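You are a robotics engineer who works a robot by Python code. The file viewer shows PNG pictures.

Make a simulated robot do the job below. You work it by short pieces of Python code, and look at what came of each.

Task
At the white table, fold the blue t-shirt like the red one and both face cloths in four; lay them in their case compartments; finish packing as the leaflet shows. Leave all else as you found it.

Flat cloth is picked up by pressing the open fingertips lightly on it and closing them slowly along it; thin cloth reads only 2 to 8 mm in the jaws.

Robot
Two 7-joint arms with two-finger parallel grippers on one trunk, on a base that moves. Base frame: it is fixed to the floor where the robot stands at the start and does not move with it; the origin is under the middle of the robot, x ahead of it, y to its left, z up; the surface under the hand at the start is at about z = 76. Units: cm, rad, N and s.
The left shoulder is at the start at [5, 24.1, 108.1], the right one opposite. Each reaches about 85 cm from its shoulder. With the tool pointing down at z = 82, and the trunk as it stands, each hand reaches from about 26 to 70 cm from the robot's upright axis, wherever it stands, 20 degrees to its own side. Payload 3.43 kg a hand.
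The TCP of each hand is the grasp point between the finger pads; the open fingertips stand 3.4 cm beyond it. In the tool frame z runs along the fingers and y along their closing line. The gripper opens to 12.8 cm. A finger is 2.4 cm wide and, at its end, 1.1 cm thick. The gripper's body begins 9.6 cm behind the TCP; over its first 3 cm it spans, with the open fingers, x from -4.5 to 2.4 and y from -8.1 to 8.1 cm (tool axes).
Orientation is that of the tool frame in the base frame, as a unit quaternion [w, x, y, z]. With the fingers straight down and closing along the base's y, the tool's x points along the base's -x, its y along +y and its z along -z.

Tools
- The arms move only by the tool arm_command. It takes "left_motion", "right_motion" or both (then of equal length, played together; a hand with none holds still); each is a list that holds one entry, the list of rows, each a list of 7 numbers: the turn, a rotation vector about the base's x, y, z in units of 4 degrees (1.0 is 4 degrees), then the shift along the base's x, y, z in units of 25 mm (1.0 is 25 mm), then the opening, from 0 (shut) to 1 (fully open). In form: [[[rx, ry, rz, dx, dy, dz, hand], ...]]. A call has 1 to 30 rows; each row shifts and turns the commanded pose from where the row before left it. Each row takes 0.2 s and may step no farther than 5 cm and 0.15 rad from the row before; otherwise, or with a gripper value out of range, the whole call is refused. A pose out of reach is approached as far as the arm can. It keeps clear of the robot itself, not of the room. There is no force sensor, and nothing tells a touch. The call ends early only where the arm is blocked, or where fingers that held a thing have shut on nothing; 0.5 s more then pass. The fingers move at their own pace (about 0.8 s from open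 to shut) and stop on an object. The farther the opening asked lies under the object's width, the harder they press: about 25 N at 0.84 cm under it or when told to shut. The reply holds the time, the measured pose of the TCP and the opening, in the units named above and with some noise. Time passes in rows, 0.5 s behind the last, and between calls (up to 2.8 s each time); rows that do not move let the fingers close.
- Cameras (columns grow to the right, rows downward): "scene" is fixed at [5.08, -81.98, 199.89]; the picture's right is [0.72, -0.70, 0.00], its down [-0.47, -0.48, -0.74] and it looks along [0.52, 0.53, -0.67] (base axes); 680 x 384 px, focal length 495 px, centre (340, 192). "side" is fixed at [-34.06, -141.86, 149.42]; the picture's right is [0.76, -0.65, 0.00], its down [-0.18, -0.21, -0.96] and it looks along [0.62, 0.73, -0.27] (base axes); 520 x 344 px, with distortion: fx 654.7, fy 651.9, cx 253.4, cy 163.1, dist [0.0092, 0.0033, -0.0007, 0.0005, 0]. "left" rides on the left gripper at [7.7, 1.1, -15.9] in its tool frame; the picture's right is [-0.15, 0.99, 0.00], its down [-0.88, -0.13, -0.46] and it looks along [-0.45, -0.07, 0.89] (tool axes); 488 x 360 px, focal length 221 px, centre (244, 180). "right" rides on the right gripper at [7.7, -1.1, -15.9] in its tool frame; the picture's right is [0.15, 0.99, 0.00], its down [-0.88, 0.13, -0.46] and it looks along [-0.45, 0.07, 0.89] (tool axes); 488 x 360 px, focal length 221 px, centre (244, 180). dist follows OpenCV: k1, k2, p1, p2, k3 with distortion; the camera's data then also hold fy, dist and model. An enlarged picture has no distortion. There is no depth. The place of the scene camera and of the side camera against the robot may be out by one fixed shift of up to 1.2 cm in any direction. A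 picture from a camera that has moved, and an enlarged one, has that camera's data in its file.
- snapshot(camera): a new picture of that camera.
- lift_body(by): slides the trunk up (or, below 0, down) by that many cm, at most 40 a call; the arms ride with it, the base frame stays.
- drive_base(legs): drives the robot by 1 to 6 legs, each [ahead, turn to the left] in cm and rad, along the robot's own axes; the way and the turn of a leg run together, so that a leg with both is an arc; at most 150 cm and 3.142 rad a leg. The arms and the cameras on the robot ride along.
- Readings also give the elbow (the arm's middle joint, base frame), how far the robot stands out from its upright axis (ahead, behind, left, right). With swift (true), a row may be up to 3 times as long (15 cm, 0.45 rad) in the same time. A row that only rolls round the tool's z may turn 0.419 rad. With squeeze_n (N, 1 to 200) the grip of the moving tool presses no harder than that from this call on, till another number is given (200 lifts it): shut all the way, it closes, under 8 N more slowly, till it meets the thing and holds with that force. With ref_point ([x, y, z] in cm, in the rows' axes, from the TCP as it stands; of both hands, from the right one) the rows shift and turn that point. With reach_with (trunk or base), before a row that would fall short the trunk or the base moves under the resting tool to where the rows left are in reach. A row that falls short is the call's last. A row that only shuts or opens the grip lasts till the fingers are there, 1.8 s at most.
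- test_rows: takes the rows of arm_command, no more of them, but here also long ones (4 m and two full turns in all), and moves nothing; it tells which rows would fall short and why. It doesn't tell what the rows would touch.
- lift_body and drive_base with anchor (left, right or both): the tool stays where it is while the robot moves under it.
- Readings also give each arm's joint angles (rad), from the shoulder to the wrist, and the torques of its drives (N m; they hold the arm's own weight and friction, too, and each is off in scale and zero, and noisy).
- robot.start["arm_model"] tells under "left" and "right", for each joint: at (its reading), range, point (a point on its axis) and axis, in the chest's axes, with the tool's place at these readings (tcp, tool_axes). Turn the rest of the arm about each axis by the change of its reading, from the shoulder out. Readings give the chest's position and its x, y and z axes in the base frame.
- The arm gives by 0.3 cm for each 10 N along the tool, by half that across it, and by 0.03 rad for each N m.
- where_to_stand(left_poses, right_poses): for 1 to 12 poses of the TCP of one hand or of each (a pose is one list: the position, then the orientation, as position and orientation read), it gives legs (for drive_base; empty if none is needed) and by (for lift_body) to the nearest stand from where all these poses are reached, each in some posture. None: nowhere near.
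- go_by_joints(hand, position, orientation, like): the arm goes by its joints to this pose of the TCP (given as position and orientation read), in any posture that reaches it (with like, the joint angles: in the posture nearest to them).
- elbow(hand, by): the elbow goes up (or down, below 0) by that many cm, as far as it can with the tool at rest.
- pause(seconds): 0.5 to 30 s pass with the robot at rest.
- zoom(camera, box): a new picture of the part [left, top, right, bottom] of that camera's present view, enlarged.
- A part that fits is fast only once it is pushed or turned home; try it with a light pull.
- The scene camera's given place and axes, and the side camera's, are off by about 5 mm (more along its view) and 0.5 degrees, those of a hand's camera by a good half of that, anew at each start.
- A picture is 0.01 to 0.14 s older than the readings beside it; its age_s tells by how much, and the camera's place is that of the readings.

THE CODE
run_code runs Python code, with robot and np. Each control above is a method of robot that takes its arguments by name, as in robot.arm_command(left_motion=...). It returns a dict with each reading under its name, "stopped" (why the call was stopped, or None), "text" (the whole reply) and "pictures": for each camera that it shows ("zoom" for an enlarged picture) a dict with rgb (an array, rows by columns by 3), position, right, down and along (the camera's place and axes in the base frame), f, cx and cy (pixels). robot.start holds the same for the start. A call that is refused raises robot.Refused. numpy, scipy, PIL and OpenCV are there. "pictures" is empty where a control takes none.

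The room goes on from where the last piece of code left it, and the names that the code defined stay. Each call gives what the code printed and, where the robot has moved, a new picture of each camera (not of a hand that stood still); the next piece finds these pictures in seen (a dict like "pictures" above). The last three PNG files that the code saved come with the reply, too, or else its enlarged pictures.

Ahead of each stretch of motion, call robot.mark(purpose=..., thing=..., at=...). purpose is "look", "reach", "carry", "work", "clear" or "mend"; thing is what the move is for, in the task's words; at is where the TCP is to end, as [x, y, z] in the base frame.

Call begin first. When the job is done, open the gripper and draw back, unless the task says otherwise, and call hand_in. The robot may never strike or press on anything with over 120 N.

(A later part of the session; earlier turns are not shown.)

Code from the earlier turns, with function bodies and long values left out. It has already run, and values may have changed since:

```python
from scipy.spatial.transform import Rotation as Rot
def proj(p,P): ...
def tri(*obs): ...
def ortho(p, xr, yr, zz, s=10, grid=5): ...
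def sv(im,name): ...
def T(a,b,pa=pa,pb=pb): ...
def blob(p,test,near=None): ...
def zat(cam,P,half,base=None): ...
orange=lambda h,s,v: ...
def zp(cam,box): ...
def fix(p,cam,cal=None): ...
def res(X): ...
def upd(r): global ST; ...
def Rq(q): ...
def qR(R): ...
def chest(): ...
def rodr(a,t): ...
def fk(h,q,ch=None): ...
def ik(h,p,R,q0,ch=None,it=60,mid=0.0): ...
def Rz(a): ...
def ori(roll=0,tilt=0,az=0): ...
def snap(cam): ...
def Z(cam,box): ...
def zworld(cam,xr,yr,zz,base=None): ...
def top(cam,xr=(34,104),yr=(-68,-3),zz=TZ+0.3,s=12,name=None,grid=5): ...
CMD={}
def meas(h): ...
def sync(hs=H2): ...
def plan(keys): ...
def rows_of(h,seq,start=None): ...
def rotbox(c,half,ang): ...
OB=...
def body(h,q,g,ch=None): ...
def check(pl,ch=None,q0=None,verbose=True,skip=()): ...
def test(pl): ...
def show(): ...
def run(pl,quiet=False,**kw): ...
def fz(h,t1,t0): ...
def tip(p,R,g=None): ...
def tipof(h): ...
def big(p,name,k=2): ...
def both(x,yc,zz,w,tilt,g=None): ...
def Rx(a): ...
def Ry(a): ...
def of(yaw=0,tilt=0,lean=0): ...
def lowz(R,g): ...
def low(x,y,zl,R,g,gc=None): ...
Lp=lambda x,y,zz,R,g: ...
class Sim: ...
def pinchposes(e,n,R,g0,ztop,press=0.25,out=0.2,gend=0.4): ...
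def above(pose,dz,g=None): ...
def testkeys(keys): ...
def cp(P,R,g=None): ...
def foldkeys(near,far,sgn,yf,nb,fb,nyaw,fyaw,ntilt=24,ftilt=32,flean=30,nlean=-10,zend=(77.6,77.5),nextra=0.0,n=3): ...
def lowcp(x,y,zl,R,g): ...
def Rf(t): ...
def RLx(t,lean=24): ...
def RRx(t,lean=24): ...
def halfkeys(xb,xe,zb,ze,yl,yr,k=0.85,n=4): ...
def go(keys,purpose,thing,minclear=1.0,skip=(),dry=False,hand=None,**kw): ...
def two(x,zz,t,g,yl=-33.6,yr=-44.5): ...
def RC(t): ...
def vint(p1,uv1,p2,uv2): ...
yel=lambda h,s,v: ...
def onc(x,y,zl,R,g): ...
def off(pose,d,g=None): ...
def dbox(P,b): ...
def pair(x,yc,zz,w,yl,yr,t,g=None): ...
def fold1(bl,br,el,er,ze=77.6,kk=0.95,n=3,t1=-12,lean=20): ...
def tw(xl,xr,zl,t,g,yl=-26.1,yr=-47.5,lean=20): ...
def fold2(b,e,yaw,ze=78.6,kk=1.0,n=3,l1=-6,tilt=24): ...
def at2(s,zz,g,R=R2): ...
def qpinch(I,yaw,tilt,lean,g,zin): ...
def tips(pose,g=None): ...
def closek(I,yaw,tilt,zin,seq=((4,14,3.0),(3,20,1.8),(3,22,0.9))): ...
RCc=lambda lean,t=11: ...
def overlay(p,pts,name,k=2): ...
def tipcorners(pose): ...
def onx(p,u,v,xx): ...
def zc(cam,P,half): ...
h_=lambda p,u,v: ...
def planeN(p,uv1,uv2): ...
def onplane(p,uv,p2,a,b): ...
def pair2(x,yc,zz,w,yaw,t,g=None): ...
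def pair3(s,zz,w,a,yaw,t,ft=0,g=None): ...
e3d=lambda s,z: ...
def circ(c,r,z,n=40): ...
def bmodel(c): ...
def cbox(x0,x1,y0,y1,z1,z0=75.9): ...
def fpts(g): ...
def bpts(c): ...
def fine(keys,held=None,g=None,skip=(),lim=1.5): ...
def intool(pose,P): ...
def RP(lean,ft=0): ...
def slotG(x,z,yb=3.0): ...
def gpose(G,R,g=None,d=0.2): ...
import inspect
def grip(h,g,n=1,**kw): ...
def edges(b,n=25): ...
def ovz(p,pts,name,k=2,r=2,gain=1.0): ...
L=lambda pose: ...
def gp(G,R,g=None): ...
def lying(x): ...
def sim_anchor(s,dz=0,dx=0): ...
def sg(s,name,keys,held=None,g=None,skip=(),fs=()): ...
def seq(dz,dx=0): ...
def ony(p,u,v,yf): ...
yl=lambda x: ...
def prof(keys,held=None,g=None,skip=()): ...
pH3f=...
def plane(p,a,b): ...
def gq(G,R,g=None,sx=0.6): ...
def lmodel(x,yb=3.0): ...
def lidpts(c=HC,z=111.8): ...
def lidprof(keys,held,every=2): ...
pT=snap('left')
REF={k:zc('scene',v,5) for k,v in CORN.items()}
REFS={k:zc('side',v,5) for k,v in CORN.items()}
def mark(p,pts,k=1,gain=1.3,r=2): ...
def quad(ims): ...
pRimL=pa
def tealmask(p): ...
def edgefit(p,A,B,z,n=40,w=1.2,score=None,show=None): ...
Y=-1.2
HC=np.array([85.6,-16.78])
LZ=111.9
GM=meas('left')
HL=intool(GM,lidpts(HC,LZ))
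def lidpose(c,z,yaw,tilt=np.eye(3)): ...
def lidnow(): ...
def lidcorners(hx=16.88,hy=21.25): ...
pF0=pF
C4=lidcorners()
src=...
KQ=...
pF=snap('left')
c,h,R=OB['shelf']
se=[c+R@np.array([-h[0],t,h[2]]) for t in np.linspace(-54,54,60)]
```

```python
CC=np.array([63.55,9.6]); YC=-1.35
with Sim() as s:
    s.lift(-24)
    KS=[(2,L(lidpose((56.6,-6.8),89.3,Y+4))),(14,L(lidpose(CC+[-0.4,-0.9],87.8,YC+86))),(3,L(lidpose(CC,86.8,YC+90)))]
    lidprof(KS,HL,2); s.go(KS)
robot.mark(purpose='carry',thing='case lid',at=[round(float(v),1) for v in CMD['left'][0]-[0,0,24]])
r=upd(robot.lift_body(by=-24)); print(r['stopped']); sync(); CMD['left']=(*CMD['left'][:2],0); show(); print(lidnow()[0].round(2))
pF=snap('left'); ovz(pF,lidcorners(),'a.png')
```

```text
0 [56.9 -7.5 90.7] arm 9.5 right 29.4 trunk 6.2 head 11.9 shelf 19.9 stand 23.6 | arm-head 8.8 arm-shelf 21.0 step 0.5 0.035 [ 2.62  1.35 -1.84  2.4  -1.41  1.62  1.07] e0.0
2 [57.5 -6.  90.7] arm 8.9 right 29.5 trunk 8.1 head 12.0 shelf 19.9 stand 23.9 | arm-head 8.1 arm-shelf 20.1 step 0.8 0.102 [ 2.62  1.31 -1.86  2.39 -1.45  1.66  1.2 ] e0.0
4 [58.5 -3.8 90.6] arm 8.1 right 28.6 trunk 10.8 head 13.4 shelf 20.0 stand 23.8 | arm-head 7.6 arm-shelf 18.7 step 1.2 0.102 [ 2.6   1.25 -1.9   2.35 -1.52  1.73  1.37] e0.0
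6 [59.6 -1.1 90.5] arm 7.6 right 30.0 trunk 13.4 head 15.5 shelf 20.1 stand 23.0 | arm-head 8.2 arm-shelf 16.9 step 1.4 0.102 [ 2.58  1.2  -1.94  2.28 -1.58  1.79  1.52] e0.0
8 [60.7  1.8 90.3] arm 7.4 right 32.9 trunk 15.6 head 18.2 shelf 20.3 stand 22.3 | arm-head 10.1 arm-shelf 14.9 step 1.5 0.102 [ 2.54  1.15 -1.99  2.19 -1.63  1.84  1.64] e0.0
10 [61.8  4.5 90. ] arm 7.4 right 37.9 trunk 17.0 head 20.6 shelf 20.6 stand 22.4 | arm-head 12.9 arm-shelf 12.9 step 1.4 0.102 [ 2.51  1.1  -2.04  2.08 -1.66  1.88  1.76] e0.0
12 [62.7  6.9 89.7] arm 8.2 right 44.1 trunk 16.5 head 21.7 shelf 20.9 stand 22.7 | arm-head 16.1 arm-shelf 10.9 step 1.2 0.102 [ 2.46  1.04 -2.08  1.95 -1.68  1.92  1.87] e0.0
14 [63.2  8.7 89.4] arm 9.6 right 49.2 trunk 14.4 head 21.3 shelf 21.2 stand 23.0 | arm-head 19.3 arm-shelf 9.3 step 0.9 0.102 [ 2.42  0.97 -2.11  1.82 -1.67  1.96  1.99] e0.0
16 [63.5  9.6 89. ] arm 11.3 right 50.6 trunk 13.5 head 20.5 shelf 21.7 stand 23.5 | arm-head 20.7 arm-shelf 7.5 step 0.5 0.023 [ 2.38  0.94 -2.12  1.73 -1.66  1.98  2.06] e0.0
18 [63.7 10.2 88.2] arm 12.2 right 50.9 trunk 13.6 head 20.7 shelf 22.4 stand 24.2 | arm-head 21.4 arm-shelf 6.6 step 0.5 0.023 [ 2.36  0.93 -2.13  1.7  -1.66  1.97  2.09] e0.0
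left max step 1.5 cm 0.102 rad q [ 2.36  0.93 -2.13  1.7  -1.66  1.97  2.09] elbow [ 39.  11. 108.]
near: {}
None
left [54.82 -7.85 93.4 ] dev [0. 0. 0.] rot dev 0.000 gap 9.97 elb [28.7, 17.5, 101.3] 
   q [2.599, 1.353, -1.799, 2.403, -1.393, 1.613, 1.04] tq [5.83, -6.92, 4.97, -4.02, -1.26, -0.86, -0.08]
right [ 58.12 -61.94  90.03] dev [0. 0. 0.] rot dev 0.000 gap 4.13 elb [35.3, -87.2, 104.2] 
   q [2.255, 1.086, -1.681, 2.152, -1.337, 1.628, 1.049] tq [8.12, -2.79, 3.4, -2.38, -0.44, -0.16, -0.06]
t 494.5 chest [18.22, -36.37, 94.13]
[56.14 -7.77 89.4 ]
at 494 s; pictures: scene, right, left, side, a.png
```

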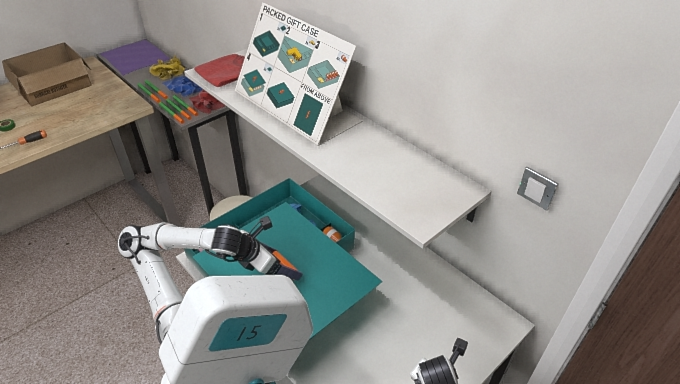

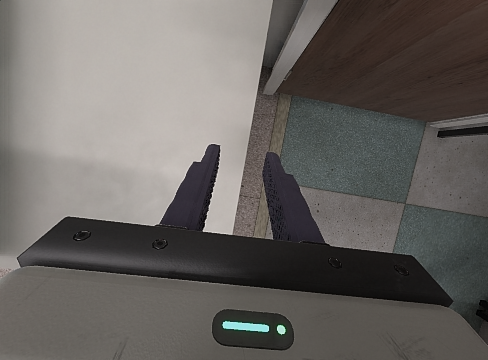

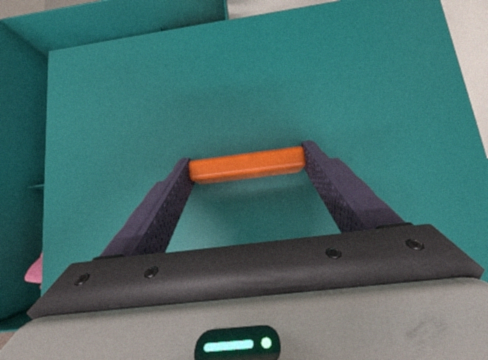

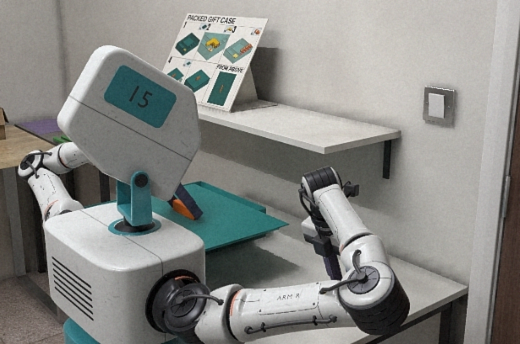

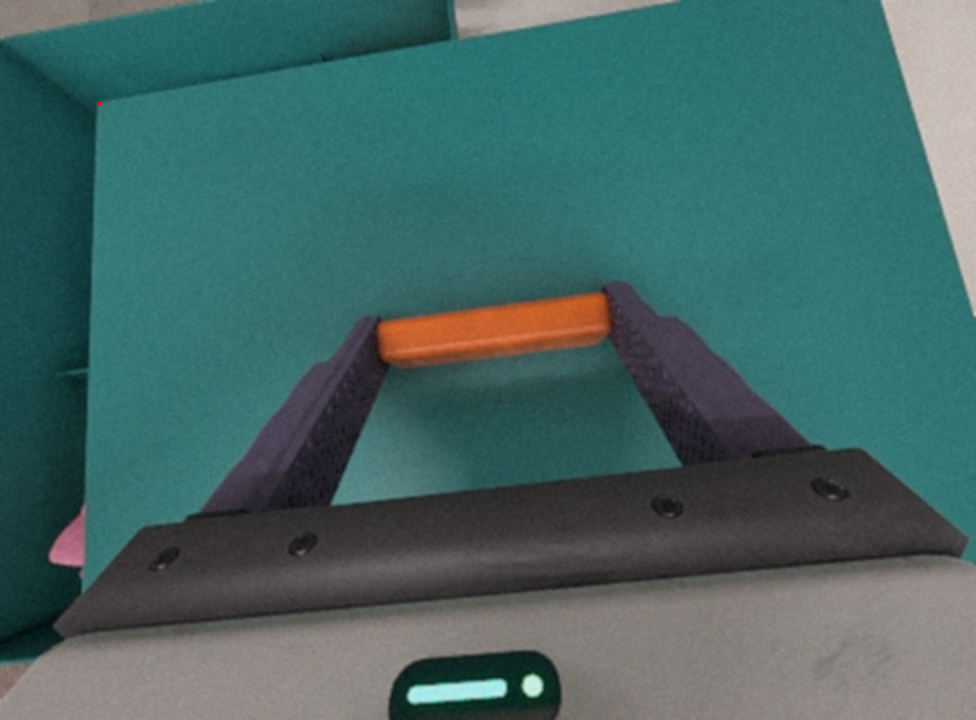

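```python
for z in(84.7,84.85,85.0):
    print(z,'pRimL far',edgefit(pRimL,(84.4,-5),(85.1,24),z),'right',edgefit(pRimL,(63,-7.2),(82,-7.7),z),'left',edgefit(pRimL,(83,26),(66,26.4),z))
    print('   pT left',edgefit(pT,(83,26),(52,26.7),z),'right',edgefit(pT,(57,-7.1),(82,-7.7),z))
    print('   pH3f far',edgefit(pH3f,(84.4,-5),(84.7,4),z),edgefit(pH3f,(85.0,20),(85.1,24),z,n=15))
    print('   now right',edgefit(pF,(79,-7.6),(83,-7.7),z,n=15),'far',edgefit(pF,(84.9,13),(85.1,24),z,n=15))
    ps=zc('scene',[64,26.4,85],22)
    print('   scene left',edgefit(ps,(83,26),(62,26.4),z),'far',edgefit(zc('scene',[85,9,85],14),(84.4,-5),(85.1,24),z))
```

```text
84.7 pRimL far (array([84.92,  9.5 ]), 88.38, 40, 0.011) right (array([77.86, -7.72]), -0.86, 18, 0.029) left (array([74.57, 26.55]), 178.47, 39, 0.02)
   pT left (array([74.38, 26.56]), 178.22, 21, 0.026) right (array([69.18, -7.57]), -1.27, 29, 0.043)
   pH3f far (array([84.75, -0.51]), 88.67, 40, 0.018) (array([85.28, 22.28]), 88.52, 13, 0.023)
   now right (array([79.57, -7.79]), 0.17, 5, 0.006) far (array([85.17, 20.07]), 88.23, 11, 0.017)
   scene left (array([72.5 , 26.37]), 178.44, 40, 0.016) far (array([84.98,  9.49]), 88.45, 40, 0.008)
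84.85 pRimL far (array([84.76,  9.5 ]), 88.4, 40, 0.011) right (array([77.61, -7.7 ]), -0.89, 19, 0.028) left (array([75.16, 26.34]), 178.5, 37, 0.022)
   pT left (array([76.27, 26.31]), 178.29, 16, 0.025) right (array([68.89, -7.55]), -1.23, 28, 0.043)
   pH3f far (array([84.7, -0.5]), 88.71, 40, 0.018) (array([85.22, 22.28]), 88.04, 13, 0.015)
   now right (array([79.57, -7.8 ]), -0.63, 5, 0.006) far (array([85.  , 20.46]), 88.03, 10, 0.012)
   scene left (array([72.5 , 26.22]), 178.4, 40, 0.018) far (array([84.88,  9.5 ]), 88.45, 40, 0.008)
85.0 pRimL far (array([84.61,  9.5 ]), 88.4, 40, 0.012) right (array([77.64, -7.69]), -0.9, 18, 0.025) left (array([76.9 , 26.11]), 178.4, 29, 0.024)
   pT left (array([78.23, 26.05]), 178.34, 13, 0.02) right (array([69.18, -7.55]), -1.25, 30, 0.045)
   pH3f far (array([84.64, -0.5 ]), 88.67, 40, 0.018) (array([85.17, 22.28]), 87.91, 13, 0.016)
   now right (array([79.42, -7.81]), -0.23, 4, 0.005) far (array([84.81, 20.86]), 88.06, 9, 0.012)
   scene left (array([72.5 , 26.08]), 178.43, 40, 0.016) far (array([84.78,  9.5 ]), 88.44, 40, 0.008)
at 494 s; pictures: 976_zoom.png, 978_zoom.png, 980_zoom.png
```

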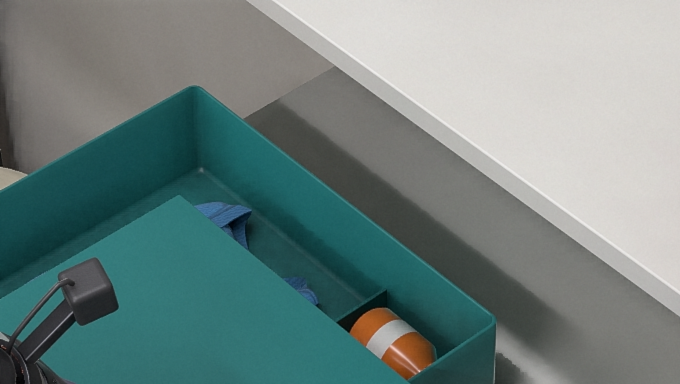

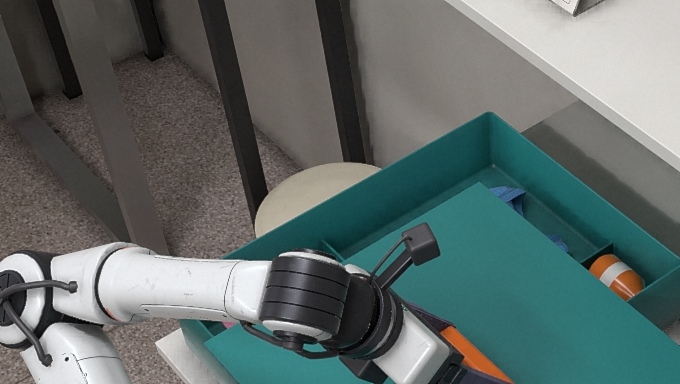

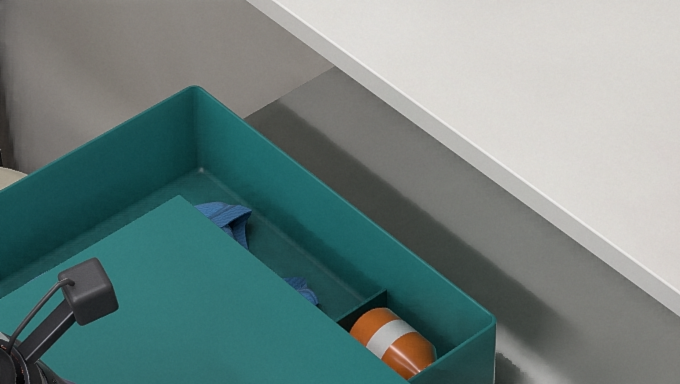

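```python
CC=np.array([63.5,9.56]); YC=-1.45
KS=[(2,L(lidpose((56.6,-6.8),89.35,Y+4))),(14,L(lidpose(CC+[-0.4,-0.9],87.8,YC+86))),(3,L(lidpose(CC,86.7,YC+90)))]
ok=go(KS,'carry','case lid',minclear=1.0)
c,M=lidnow(); print(c.round(2),Rot.from_matrix(M@Rz(Y)).as_euler('zyx',degrees=True).round(2))
C4=lidcorners(); print(np.round(C4,2))
sv(quad([mark(zc('scene',c,4),[c]) for c in C4]),'b.png'); sv(quad([mark(zc('side',c,4),[c]) for c in C4]),'c.png')
```

```text
left max step 1.5 cm 0.102 rad q [ 2.37  0.93 -2.15  1.7  -1.66  1.96  2.09] elbow [ 38.  11. 108.]
near: {}
left [63.6   8.18 90.61] dev [ 0.03 -0.05 -0.09] rot dev 0.004 gap 9.97 elb [38.4, 11.1, 108.0] 
   q [2.388, 0.918, -2.176, 1.703, -1.642, 1.95, 2.089] tq [11.44, -6.26, 6.11, -2.63, -1.2, 0.43, -0.14]
right [ 58.11 -61.94  89.98] dev [-0.01  0.   -0.05] rot dev 0.002 gap 4.13 elb [35.3, -87.2, 104.2] 
   q [2.253, 1.086, -1.681, 2.152, -1.337, 1.628, 1.049] tq [8.34, -2.82, 3.74, -2.79, -0.37, -0.11, -0.13]
t 498.7 chest [18.21, -36.36, 94.09]
[63.52  9.52 86.61] [88.38  0.1   0.15]
[[42.76 26.99 86.7 ]
 [85.24 25.8  86.62]
 [84.29 -7.95 86.53]
 [41.81 -6.75 86.61]]
at 499 s; pictures: scene, left, side, b.png, c.png
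```

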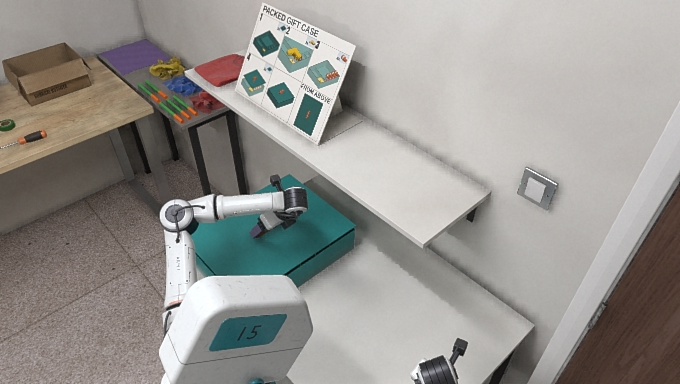

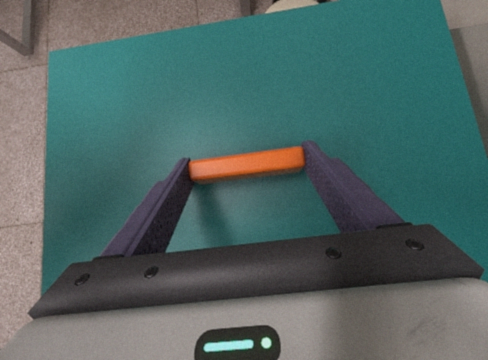

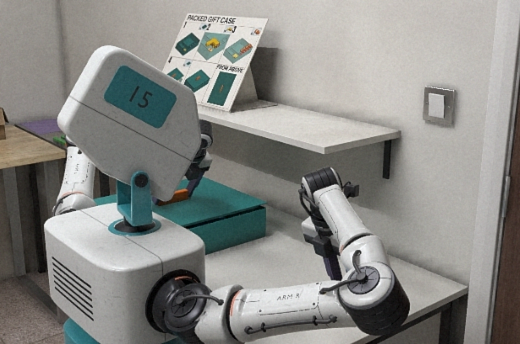

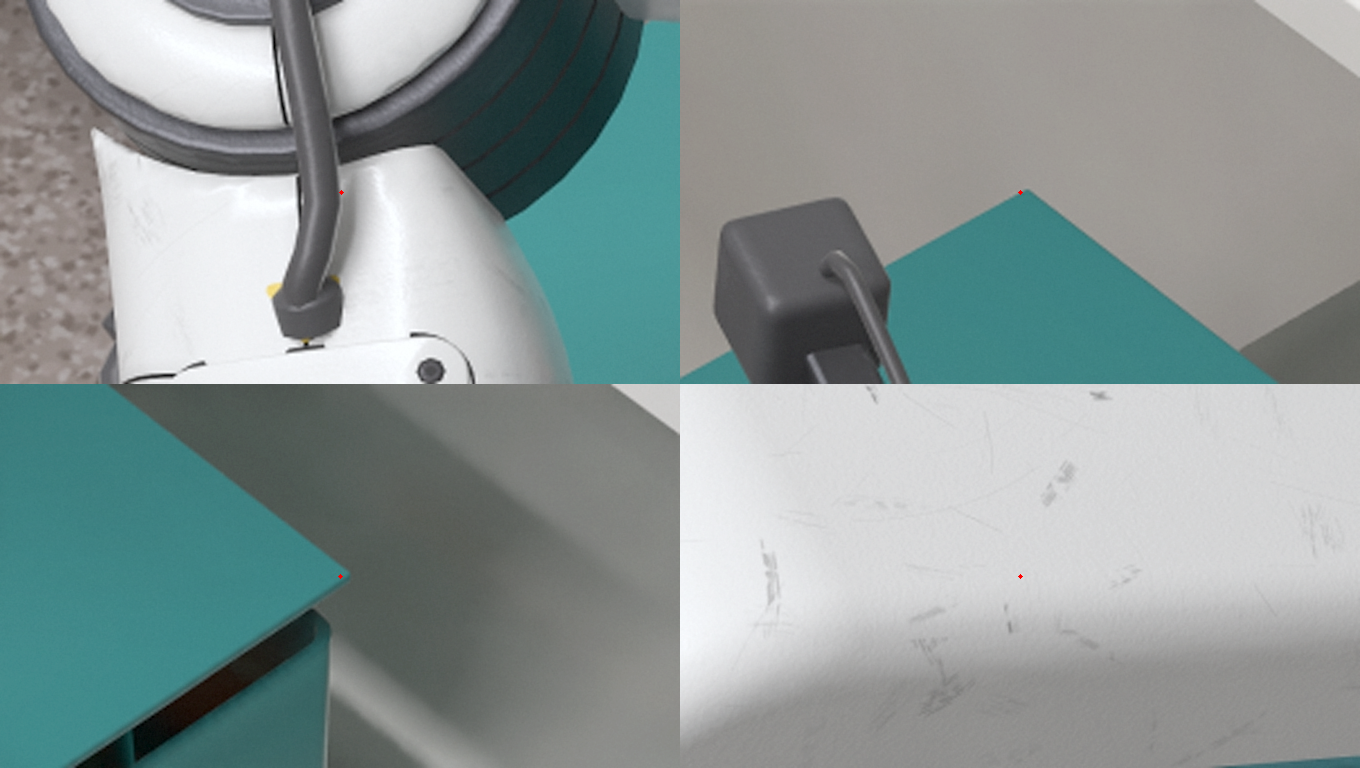

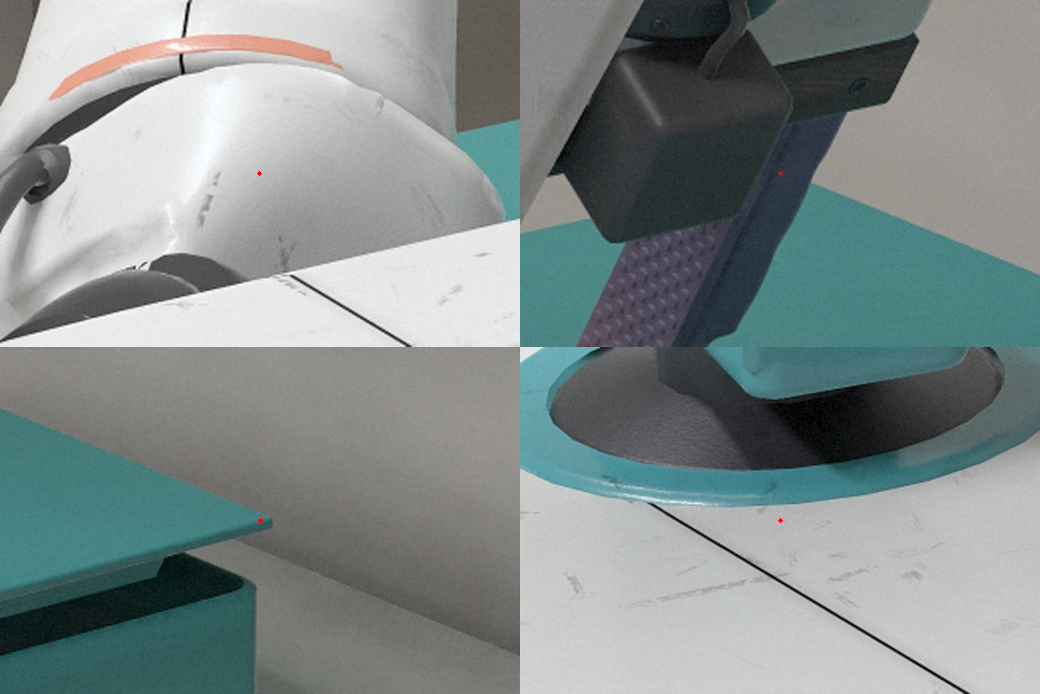

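```python
ps1=zc('scene',[85,9,86],14); ps2=zc('scene',[64,26.4,86],20); pi1=zc('side',[85,7,86],11); ps3=zc('scene',[42.5,14,84],10)
for z in(86.45,86.6,86.75):
    print(z,'scene far',edgefit(ps1,(84.4,-6),(85.1,24),z),'left',edgefit(ps2,(84,26),(62,26.4),z),'side far',edgefit(pi1,(84.4,-6),(84.9,20),z,w=2.5))
for z in(84.7,84.85,85.0):
    print('rim',z,'side far',edgefit(REFS['FR'],(84.4,-6.5),(84.7,4),z,w=2),edgefit(REFS['FL'],(84.9,14),(85.2,25),z,w=2),'scene far',edgefit(REF['FR'],(84.4,-6.5),(84.6,0),z),edgefit(REF['FL'],(85.0,17),(85.2,25),z),'left',edgefit(REF['FL'],(84,26),(75,26.2),z))
sv(mark(ps3,[],2),'a.png')
p=zc('side',[76,-7.6,85],6); sv(mark(p,[],2),'b.png')
p=zc('scene',[70,-7.6,85],9); sv(mark(p,[],2),'c.png')
```

```text
86.45 scene far (array([85.04,  7.95]), 88.4, 35, 0.009) left (array([77.04, 26.16]), 178.03, 15, 0.016) side far (array([85.15,  6.99]), 88.41, 40, 0.014)
86.6 scene far (array([84.95,  8.23]), 88.39, 36, 0.011) left (array([76.66, 26.04]), 178.01, 15, 0.019) side far (array([84.88,  7.  ]), 88.43, 40, 0.015)
86.75 scene far (array([84.85,  8.47]), 88.38, 37, 0.012) left (array([76.66, 25.89]), 178.06, 16, 0.01) side far (array([84.61,  7.  ]), 88.44, 40, 0.016)
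rim 84.7 side far (array([84.89, -2.34]), 88.2, 32, 0.013) (array([85.57, 20.19]), 88.21, 31, 0.011) scene far (array([84.62, -3.25]), 88.5, 40, 0.008) (array([85.3 , 21.41]), 88.21, 36, 0.006) left (array([80.19, 26.16]), 178.43, 34, 0.006)
rim 84.85 side far (array([84.63, -2.33]), 88.17, 32, 0.014) (array([85.32, 20.48]), 88.17, 33, 0.011) scene far (array([84.52, -3.25]), 88.56, 40, 0.007) (array([85.2 , 21.31]), 88.22, 37, 0.007) left (array([80.08, 26.02]), 178.48, 35, 0.006)
rim 85.0 side far (array([84.37, -2.32]), 88.13, 32, 0.013) (array([85.04, 20.35]), 88.25, 32, 0.011) scene far (array([84.42, -3.25]), 88.53, 40, 0.007) (array([85.1 , 21.21]), 88.23, 38, 0.007) left (array([79.96, 25.88]), 178.48, 36, 0.006)
at 499 s; pictures: a.png, b.png, c.png
```

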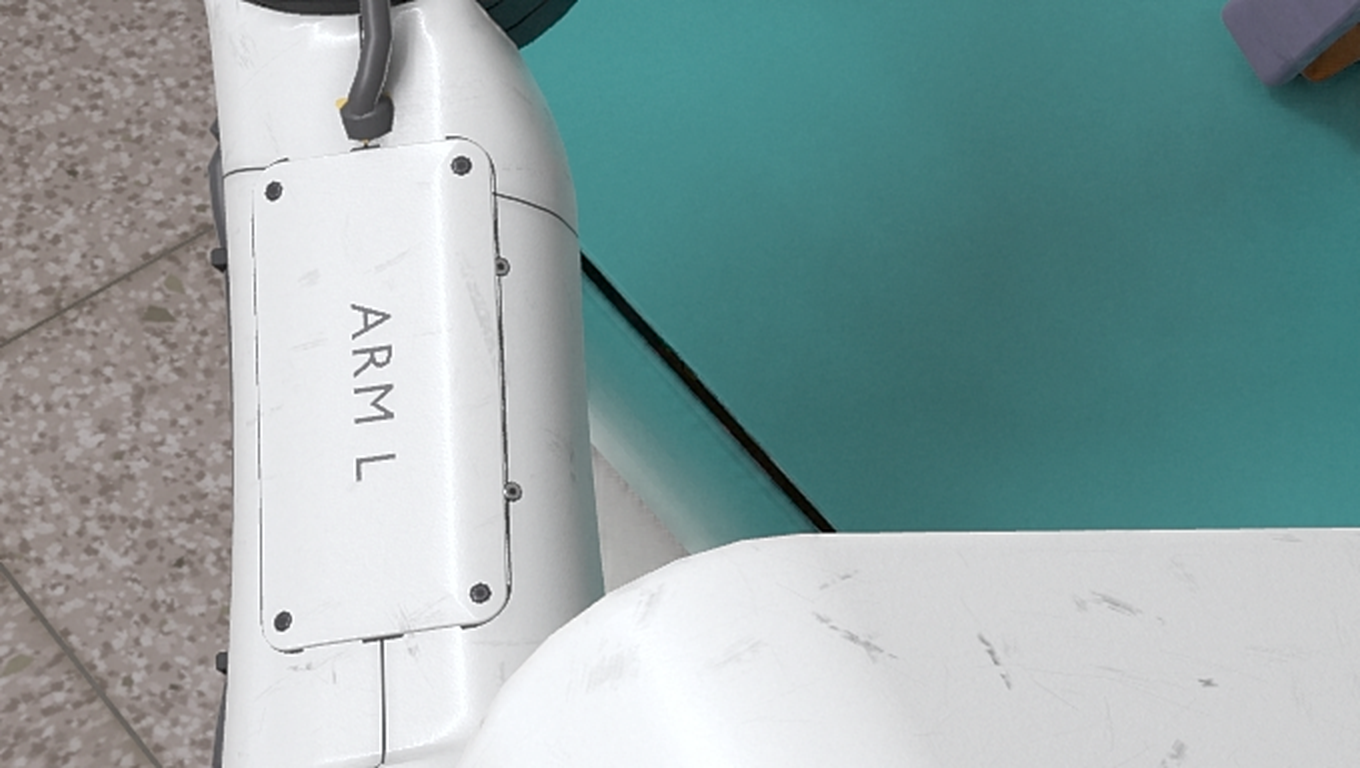

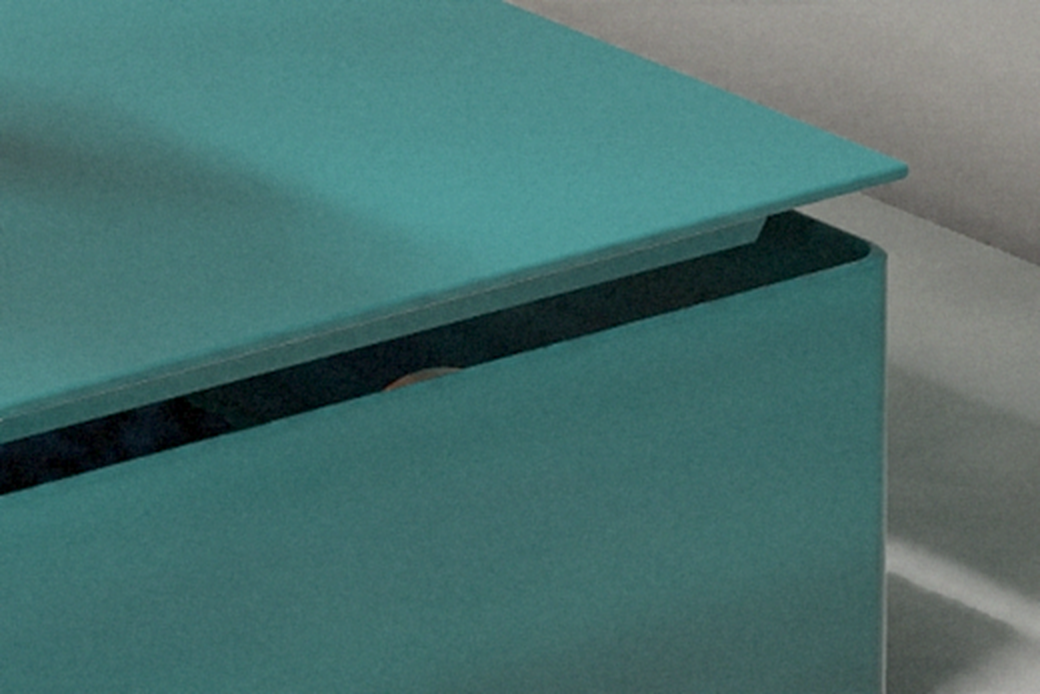

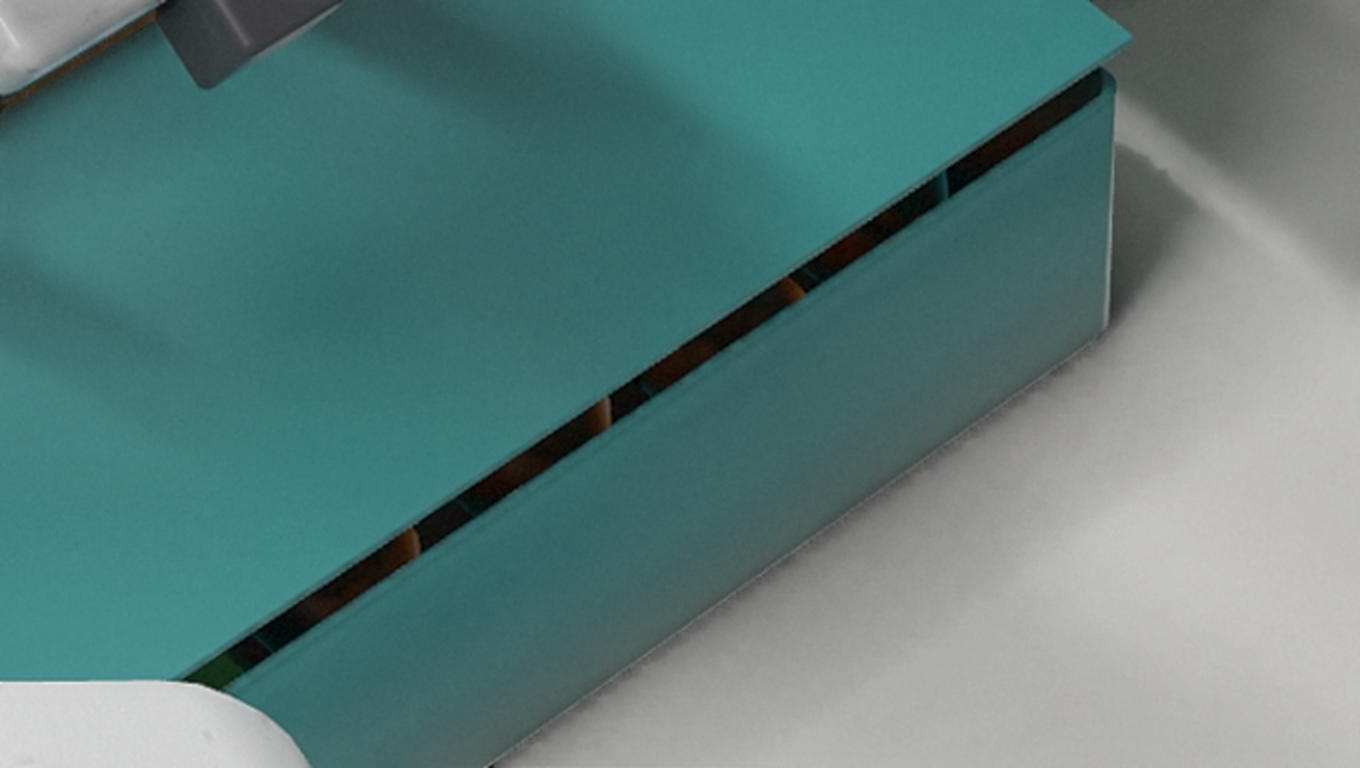

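```python
KT=[(2,L(lidpose(CC+[-0.14,0.0],86.15,YC+90.05))),(5,L(lidpose(CC+[-0.14,0.0],85.1,YC+90.05)))]
ok=go(KT,'carry','case lid',minclear=0.5)
c,M=lidnow(); print(c.round(2),Rot.from_matrix(M@Rz(Y)).as_euler('zyx',degrees=True).round(2))
ps1=zc('scene',[85,9,86],14); ps2=zc('scene',[64,26.4,86],20); pi1=zc('side',[85,7,86],11); ps3=zc('scene',[42.5,14,84],10)
for z in(85.1,85.25,85.4):
    print(z,'scene far',edgefit(ps1,(84.4,-6),(85.1,24),z),'left',edgefit(ps2,(84,26),(62,26.4),z),'side far',edgefit(pi1,(84.4,-6),(84.9,20),z,w=2.5))
sv(mark(ps3,[],2),'a.png')
p=zc('side',[76,-7.6,85],6); sv(mark(p,[],2),'b.png')
p=zc('scene',[70,-7.6,85],9); sv(mark(p,[],2),'c.png')
```

```text
left max step 0.3 cm 0.000 rad q [ 2.37  0.93 -2.19  1.73 -1.65  1.93  2.12] elbow [ 38.  11. 107.]
near: {}
left [63.46  8.19 89.24] dev [ 0.02 -0.04  0.14] rot dev 0.003 gap 9.97 elb [38.5, 11.4, 107.4] 
   q [2.365, 0.932, -2.182, 1.73, -1.655, 1.932, 2.117] tq [9.72, -6.45, 5.59, -2.47, -0.47, -0.05, -0.23]
right [ 58.1  -61.95  89.99] dev [-0.02 -0.01 -0.04] rot dev 0.000 gap 4.13 elb [35.3, -87.2, 104.2] 
   q [2.253, 1.086, -1.681, 2.152, -1.337, 1.628, 1.049] tq [8.3, -3.24, 3.73, -2.52, -0.41, -0.11, -0.11]
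t 500.2 chest [18.19, -36.38, 94.1]
[63.38  9.53 85.24] [8.854e+01 5.000e-02 1.500e-01]
85.1 scene far (array([84.95,  9.  ]), 88.43, 40, 0.011) left (array([77.04, 26.23]), 178.27, 15, 0.01) side far (array([85.03,  6.99]), 88.37, 40, 0.014)
85.25 scene far (array([84.85,  9.  ]), 88.44, 40, 0.009) left (array([76.67, 26.1 ]), 178.27, 16, 0.016) side far (array([84.76,  7.  ]), 88.39, 40, 0.014)
85.4 scene far (array([84.75,  9.  ]), 88.44, 40, 0.009) left (array([76.66, 25.95]), 178.25, 16, 0.014) side far (array([84.49,  7.  ]), 88.38, 40, 0.015)
at 500 s; pictures: scene, left, side, a.png, b.png, c.png
```

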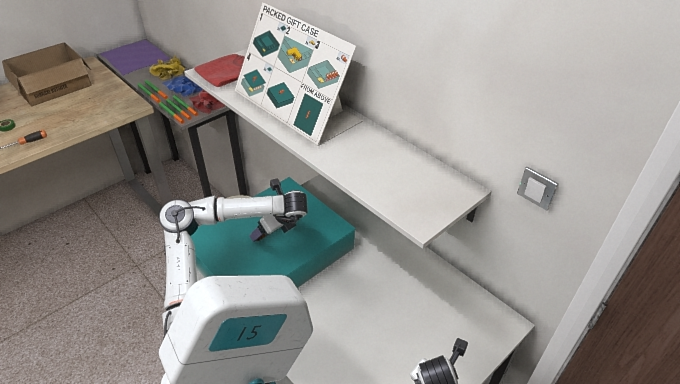

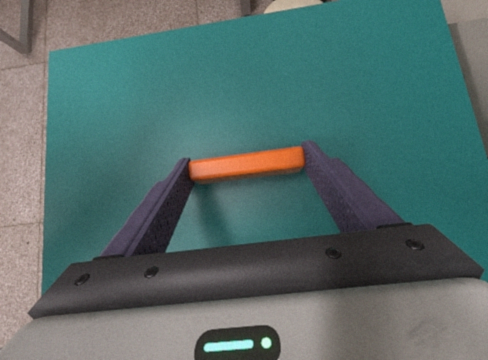

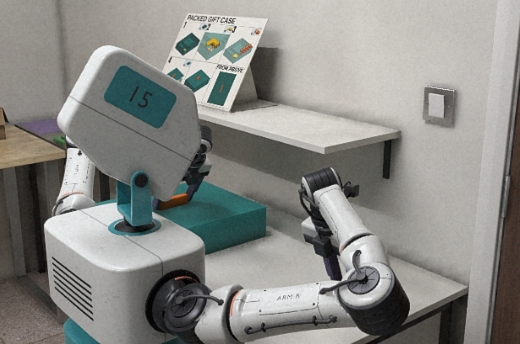

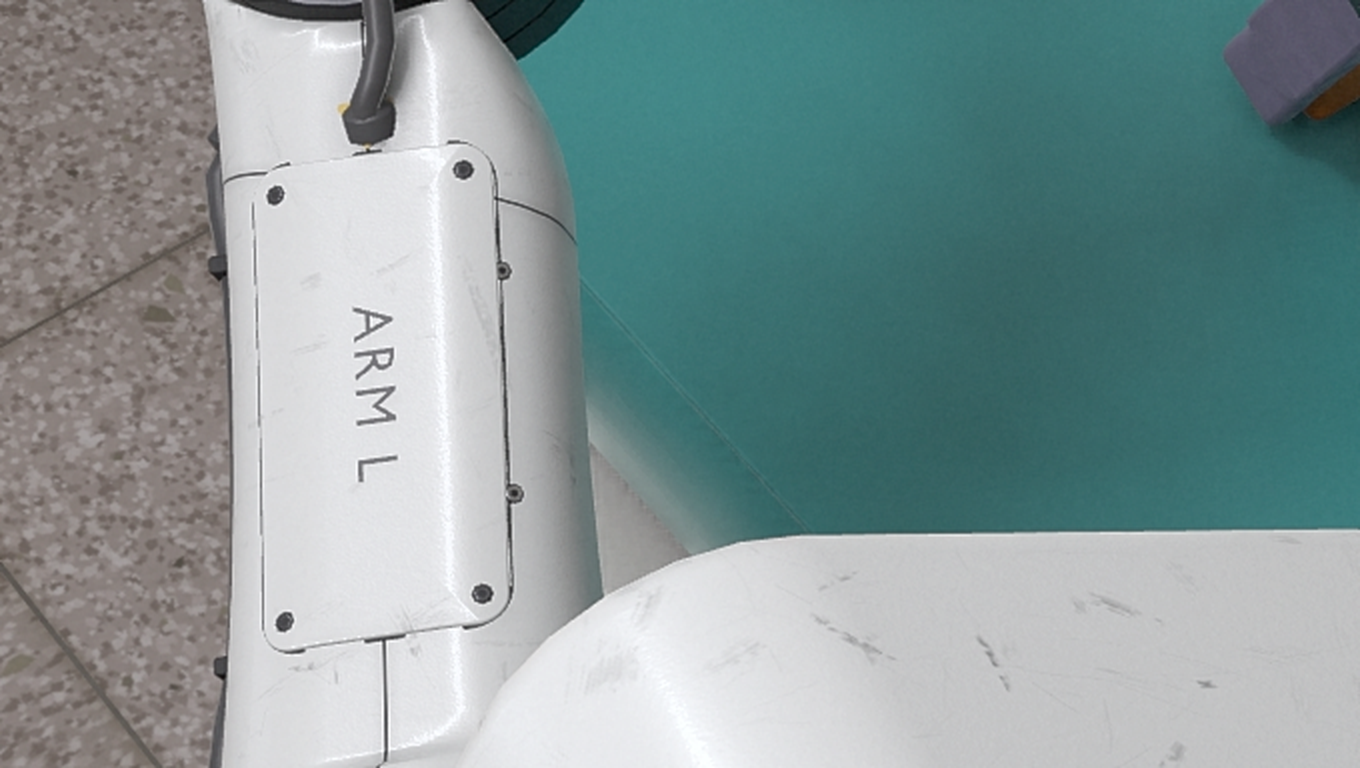

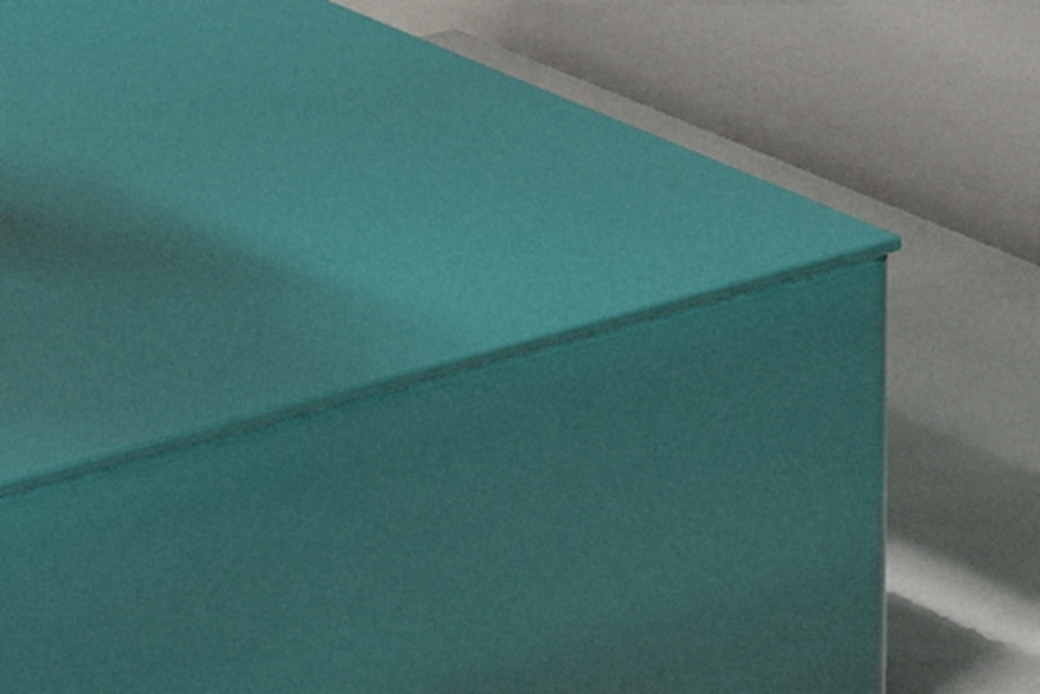

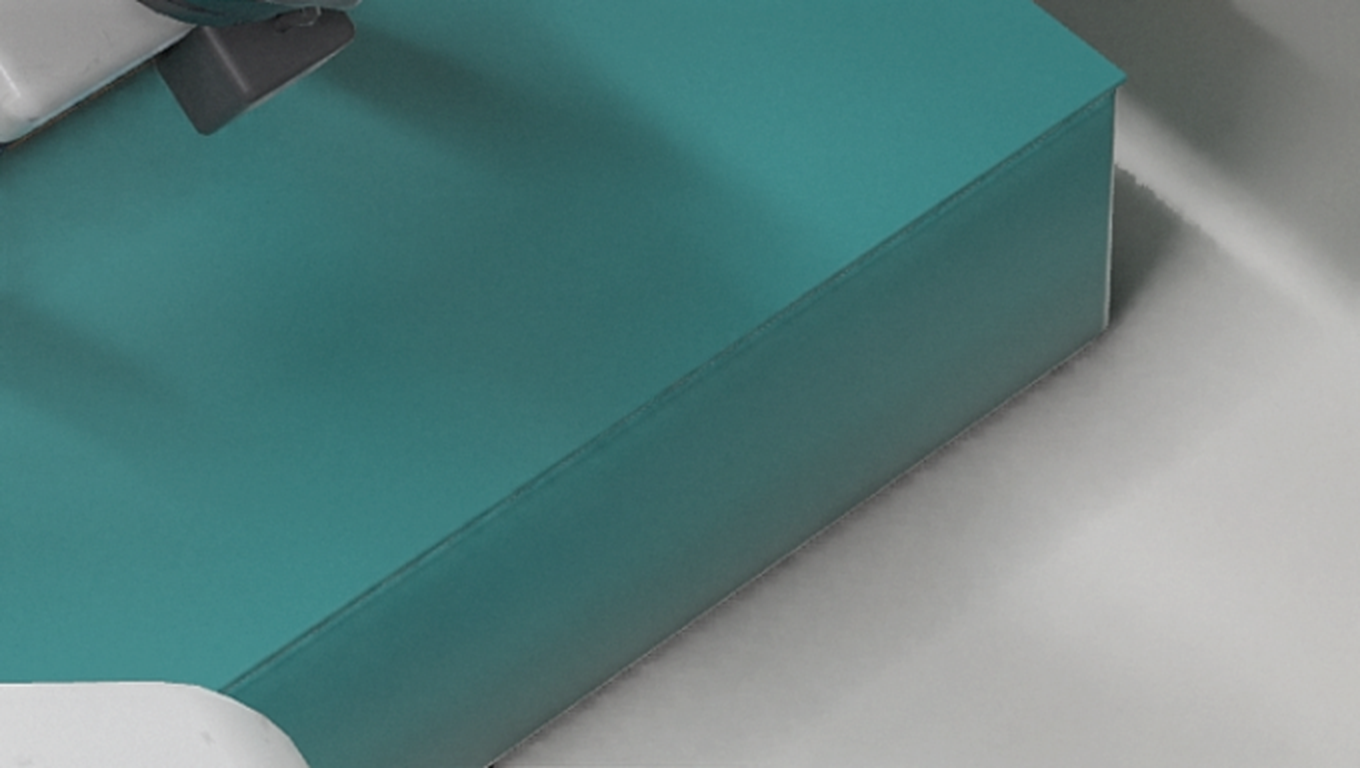

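```python
p=zc('side',[83,-7.8,85],1.6); sv(mark(p,[],2,gain=1.8),'a.png'); print(p['f'])
p=zc('side',[66,-7.4,85],1.6); sv(mark(p,[],2,gain=1.8),'b.png')
p=zc('scene',[83,-7.8,85],1.8); sv(mark(p,[],2,gain=1.8),'c.png')
```

```text
9952.1
at 500 s; pictures: a.png, b.png, c.png
```

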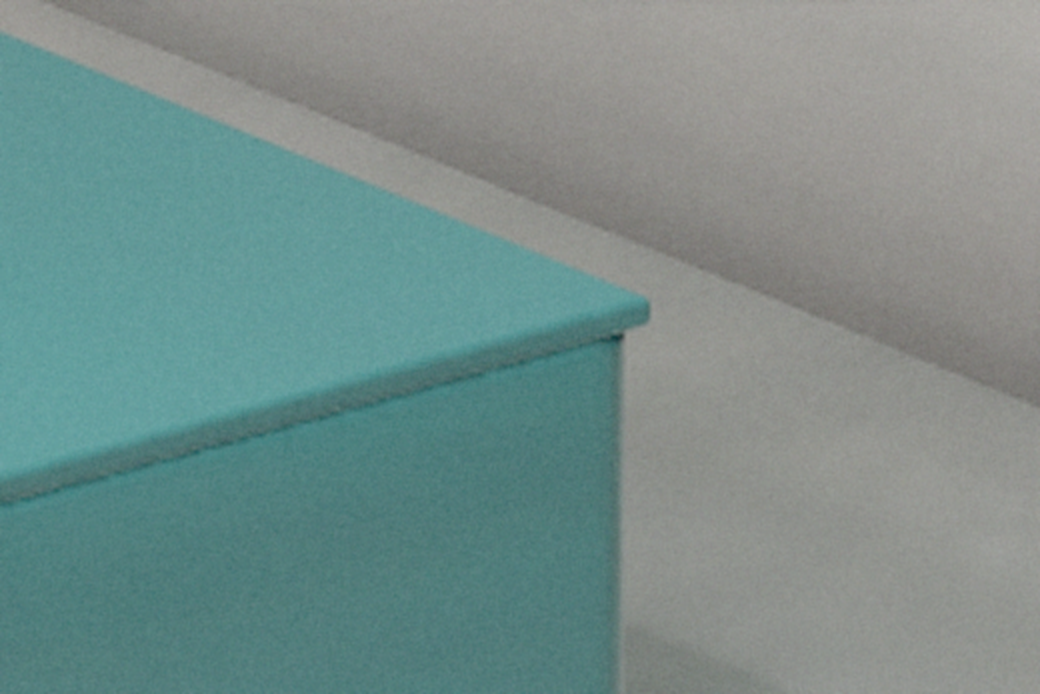

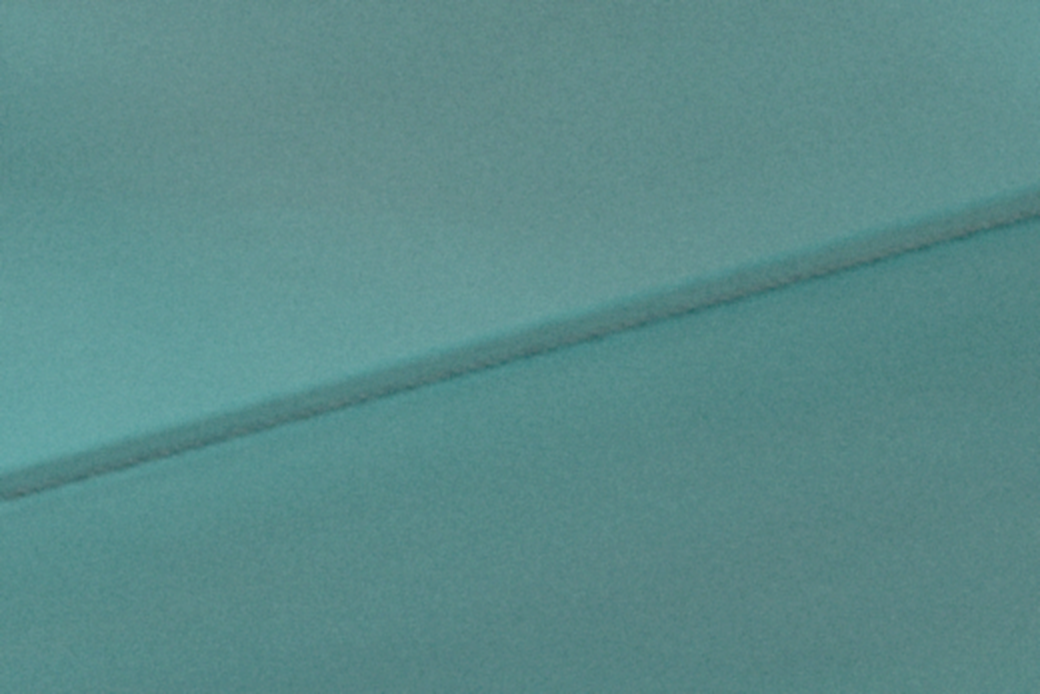

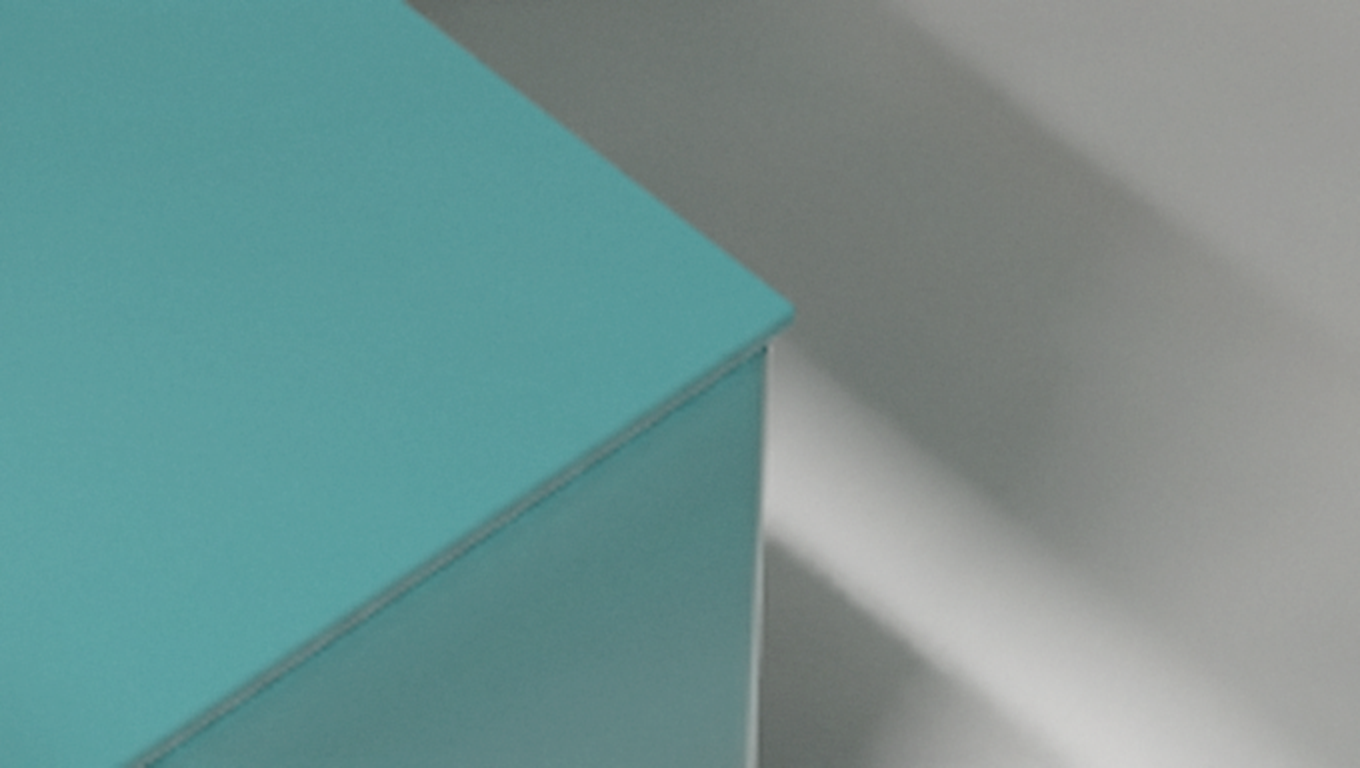

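```python
ok=go([(4,L(lidpose(CC+[-0.14,0.0],84.4,YC+90.05)))],'work','case lid',minclear=-0.5)
c,M=lidnow(); print(c.round(2),Rot.from_matrix(M@Rz(Y)).as_euler('zyx',degrees=True).round(2))
ps1=zc('scene',[85,9,86],14); pi1=zc('side',[85,7,86],11)
z=85.25; print('scene far',edgefit(ps1,(84.4,-6),(85.1,24),z),'side far',edgefit(pi1,(84.4,-6),(84.9,20),z,w=2.5))
p=zc('side',[83,-7.8,85],1.6); sv(mark(p,[],2,gain=1.8),'a.png')
```

```text
left max step 0.2 cm 0.000 rad q [ 2.35  0.94 -2.19  1.74 -1.66  1.92  2.13] elbow [ 38.  12. 107.]
near: {}
left [63.46  8.18 89.23] dev [ 0.02 -0.05  0.83] rot dev 0.007 gap 9.97 elb [38.5, 11.4, 107.4] 
   q [2.36, 0.93, -2.18, 1.73, -1.66, 1.934, 2.119] tq [4.89, -5.1, 2.92, -0.02, 1.18, -1.2, 0.04]
right [ 58.04 -62.    89.98] dev [-0.08 -0.06 -0.05] rot dev 0.002 gap 4.13 elb [35.3, -87.2, 104.2] 
   q [2.253, 1.086, -1.681, 2.152, -1.339, 1.627, 1.049] tq [8.09, -3.03, 3.74, -2.58, -0.37, -0.12, -0.1]
t 501.1 chest [18.13, -36.42, 94.11]
[63.39  9.54 85.24] [ 8.859e+01 -5.000e-02  4.000e-01]
scene far (array([84.86,  9.  ]), 88.41, 40, 0.009) side far (array([84.77,  7.  ]), 88.35, 40, 0.013)
at 501 s; pictures: scene, side, a.png
```

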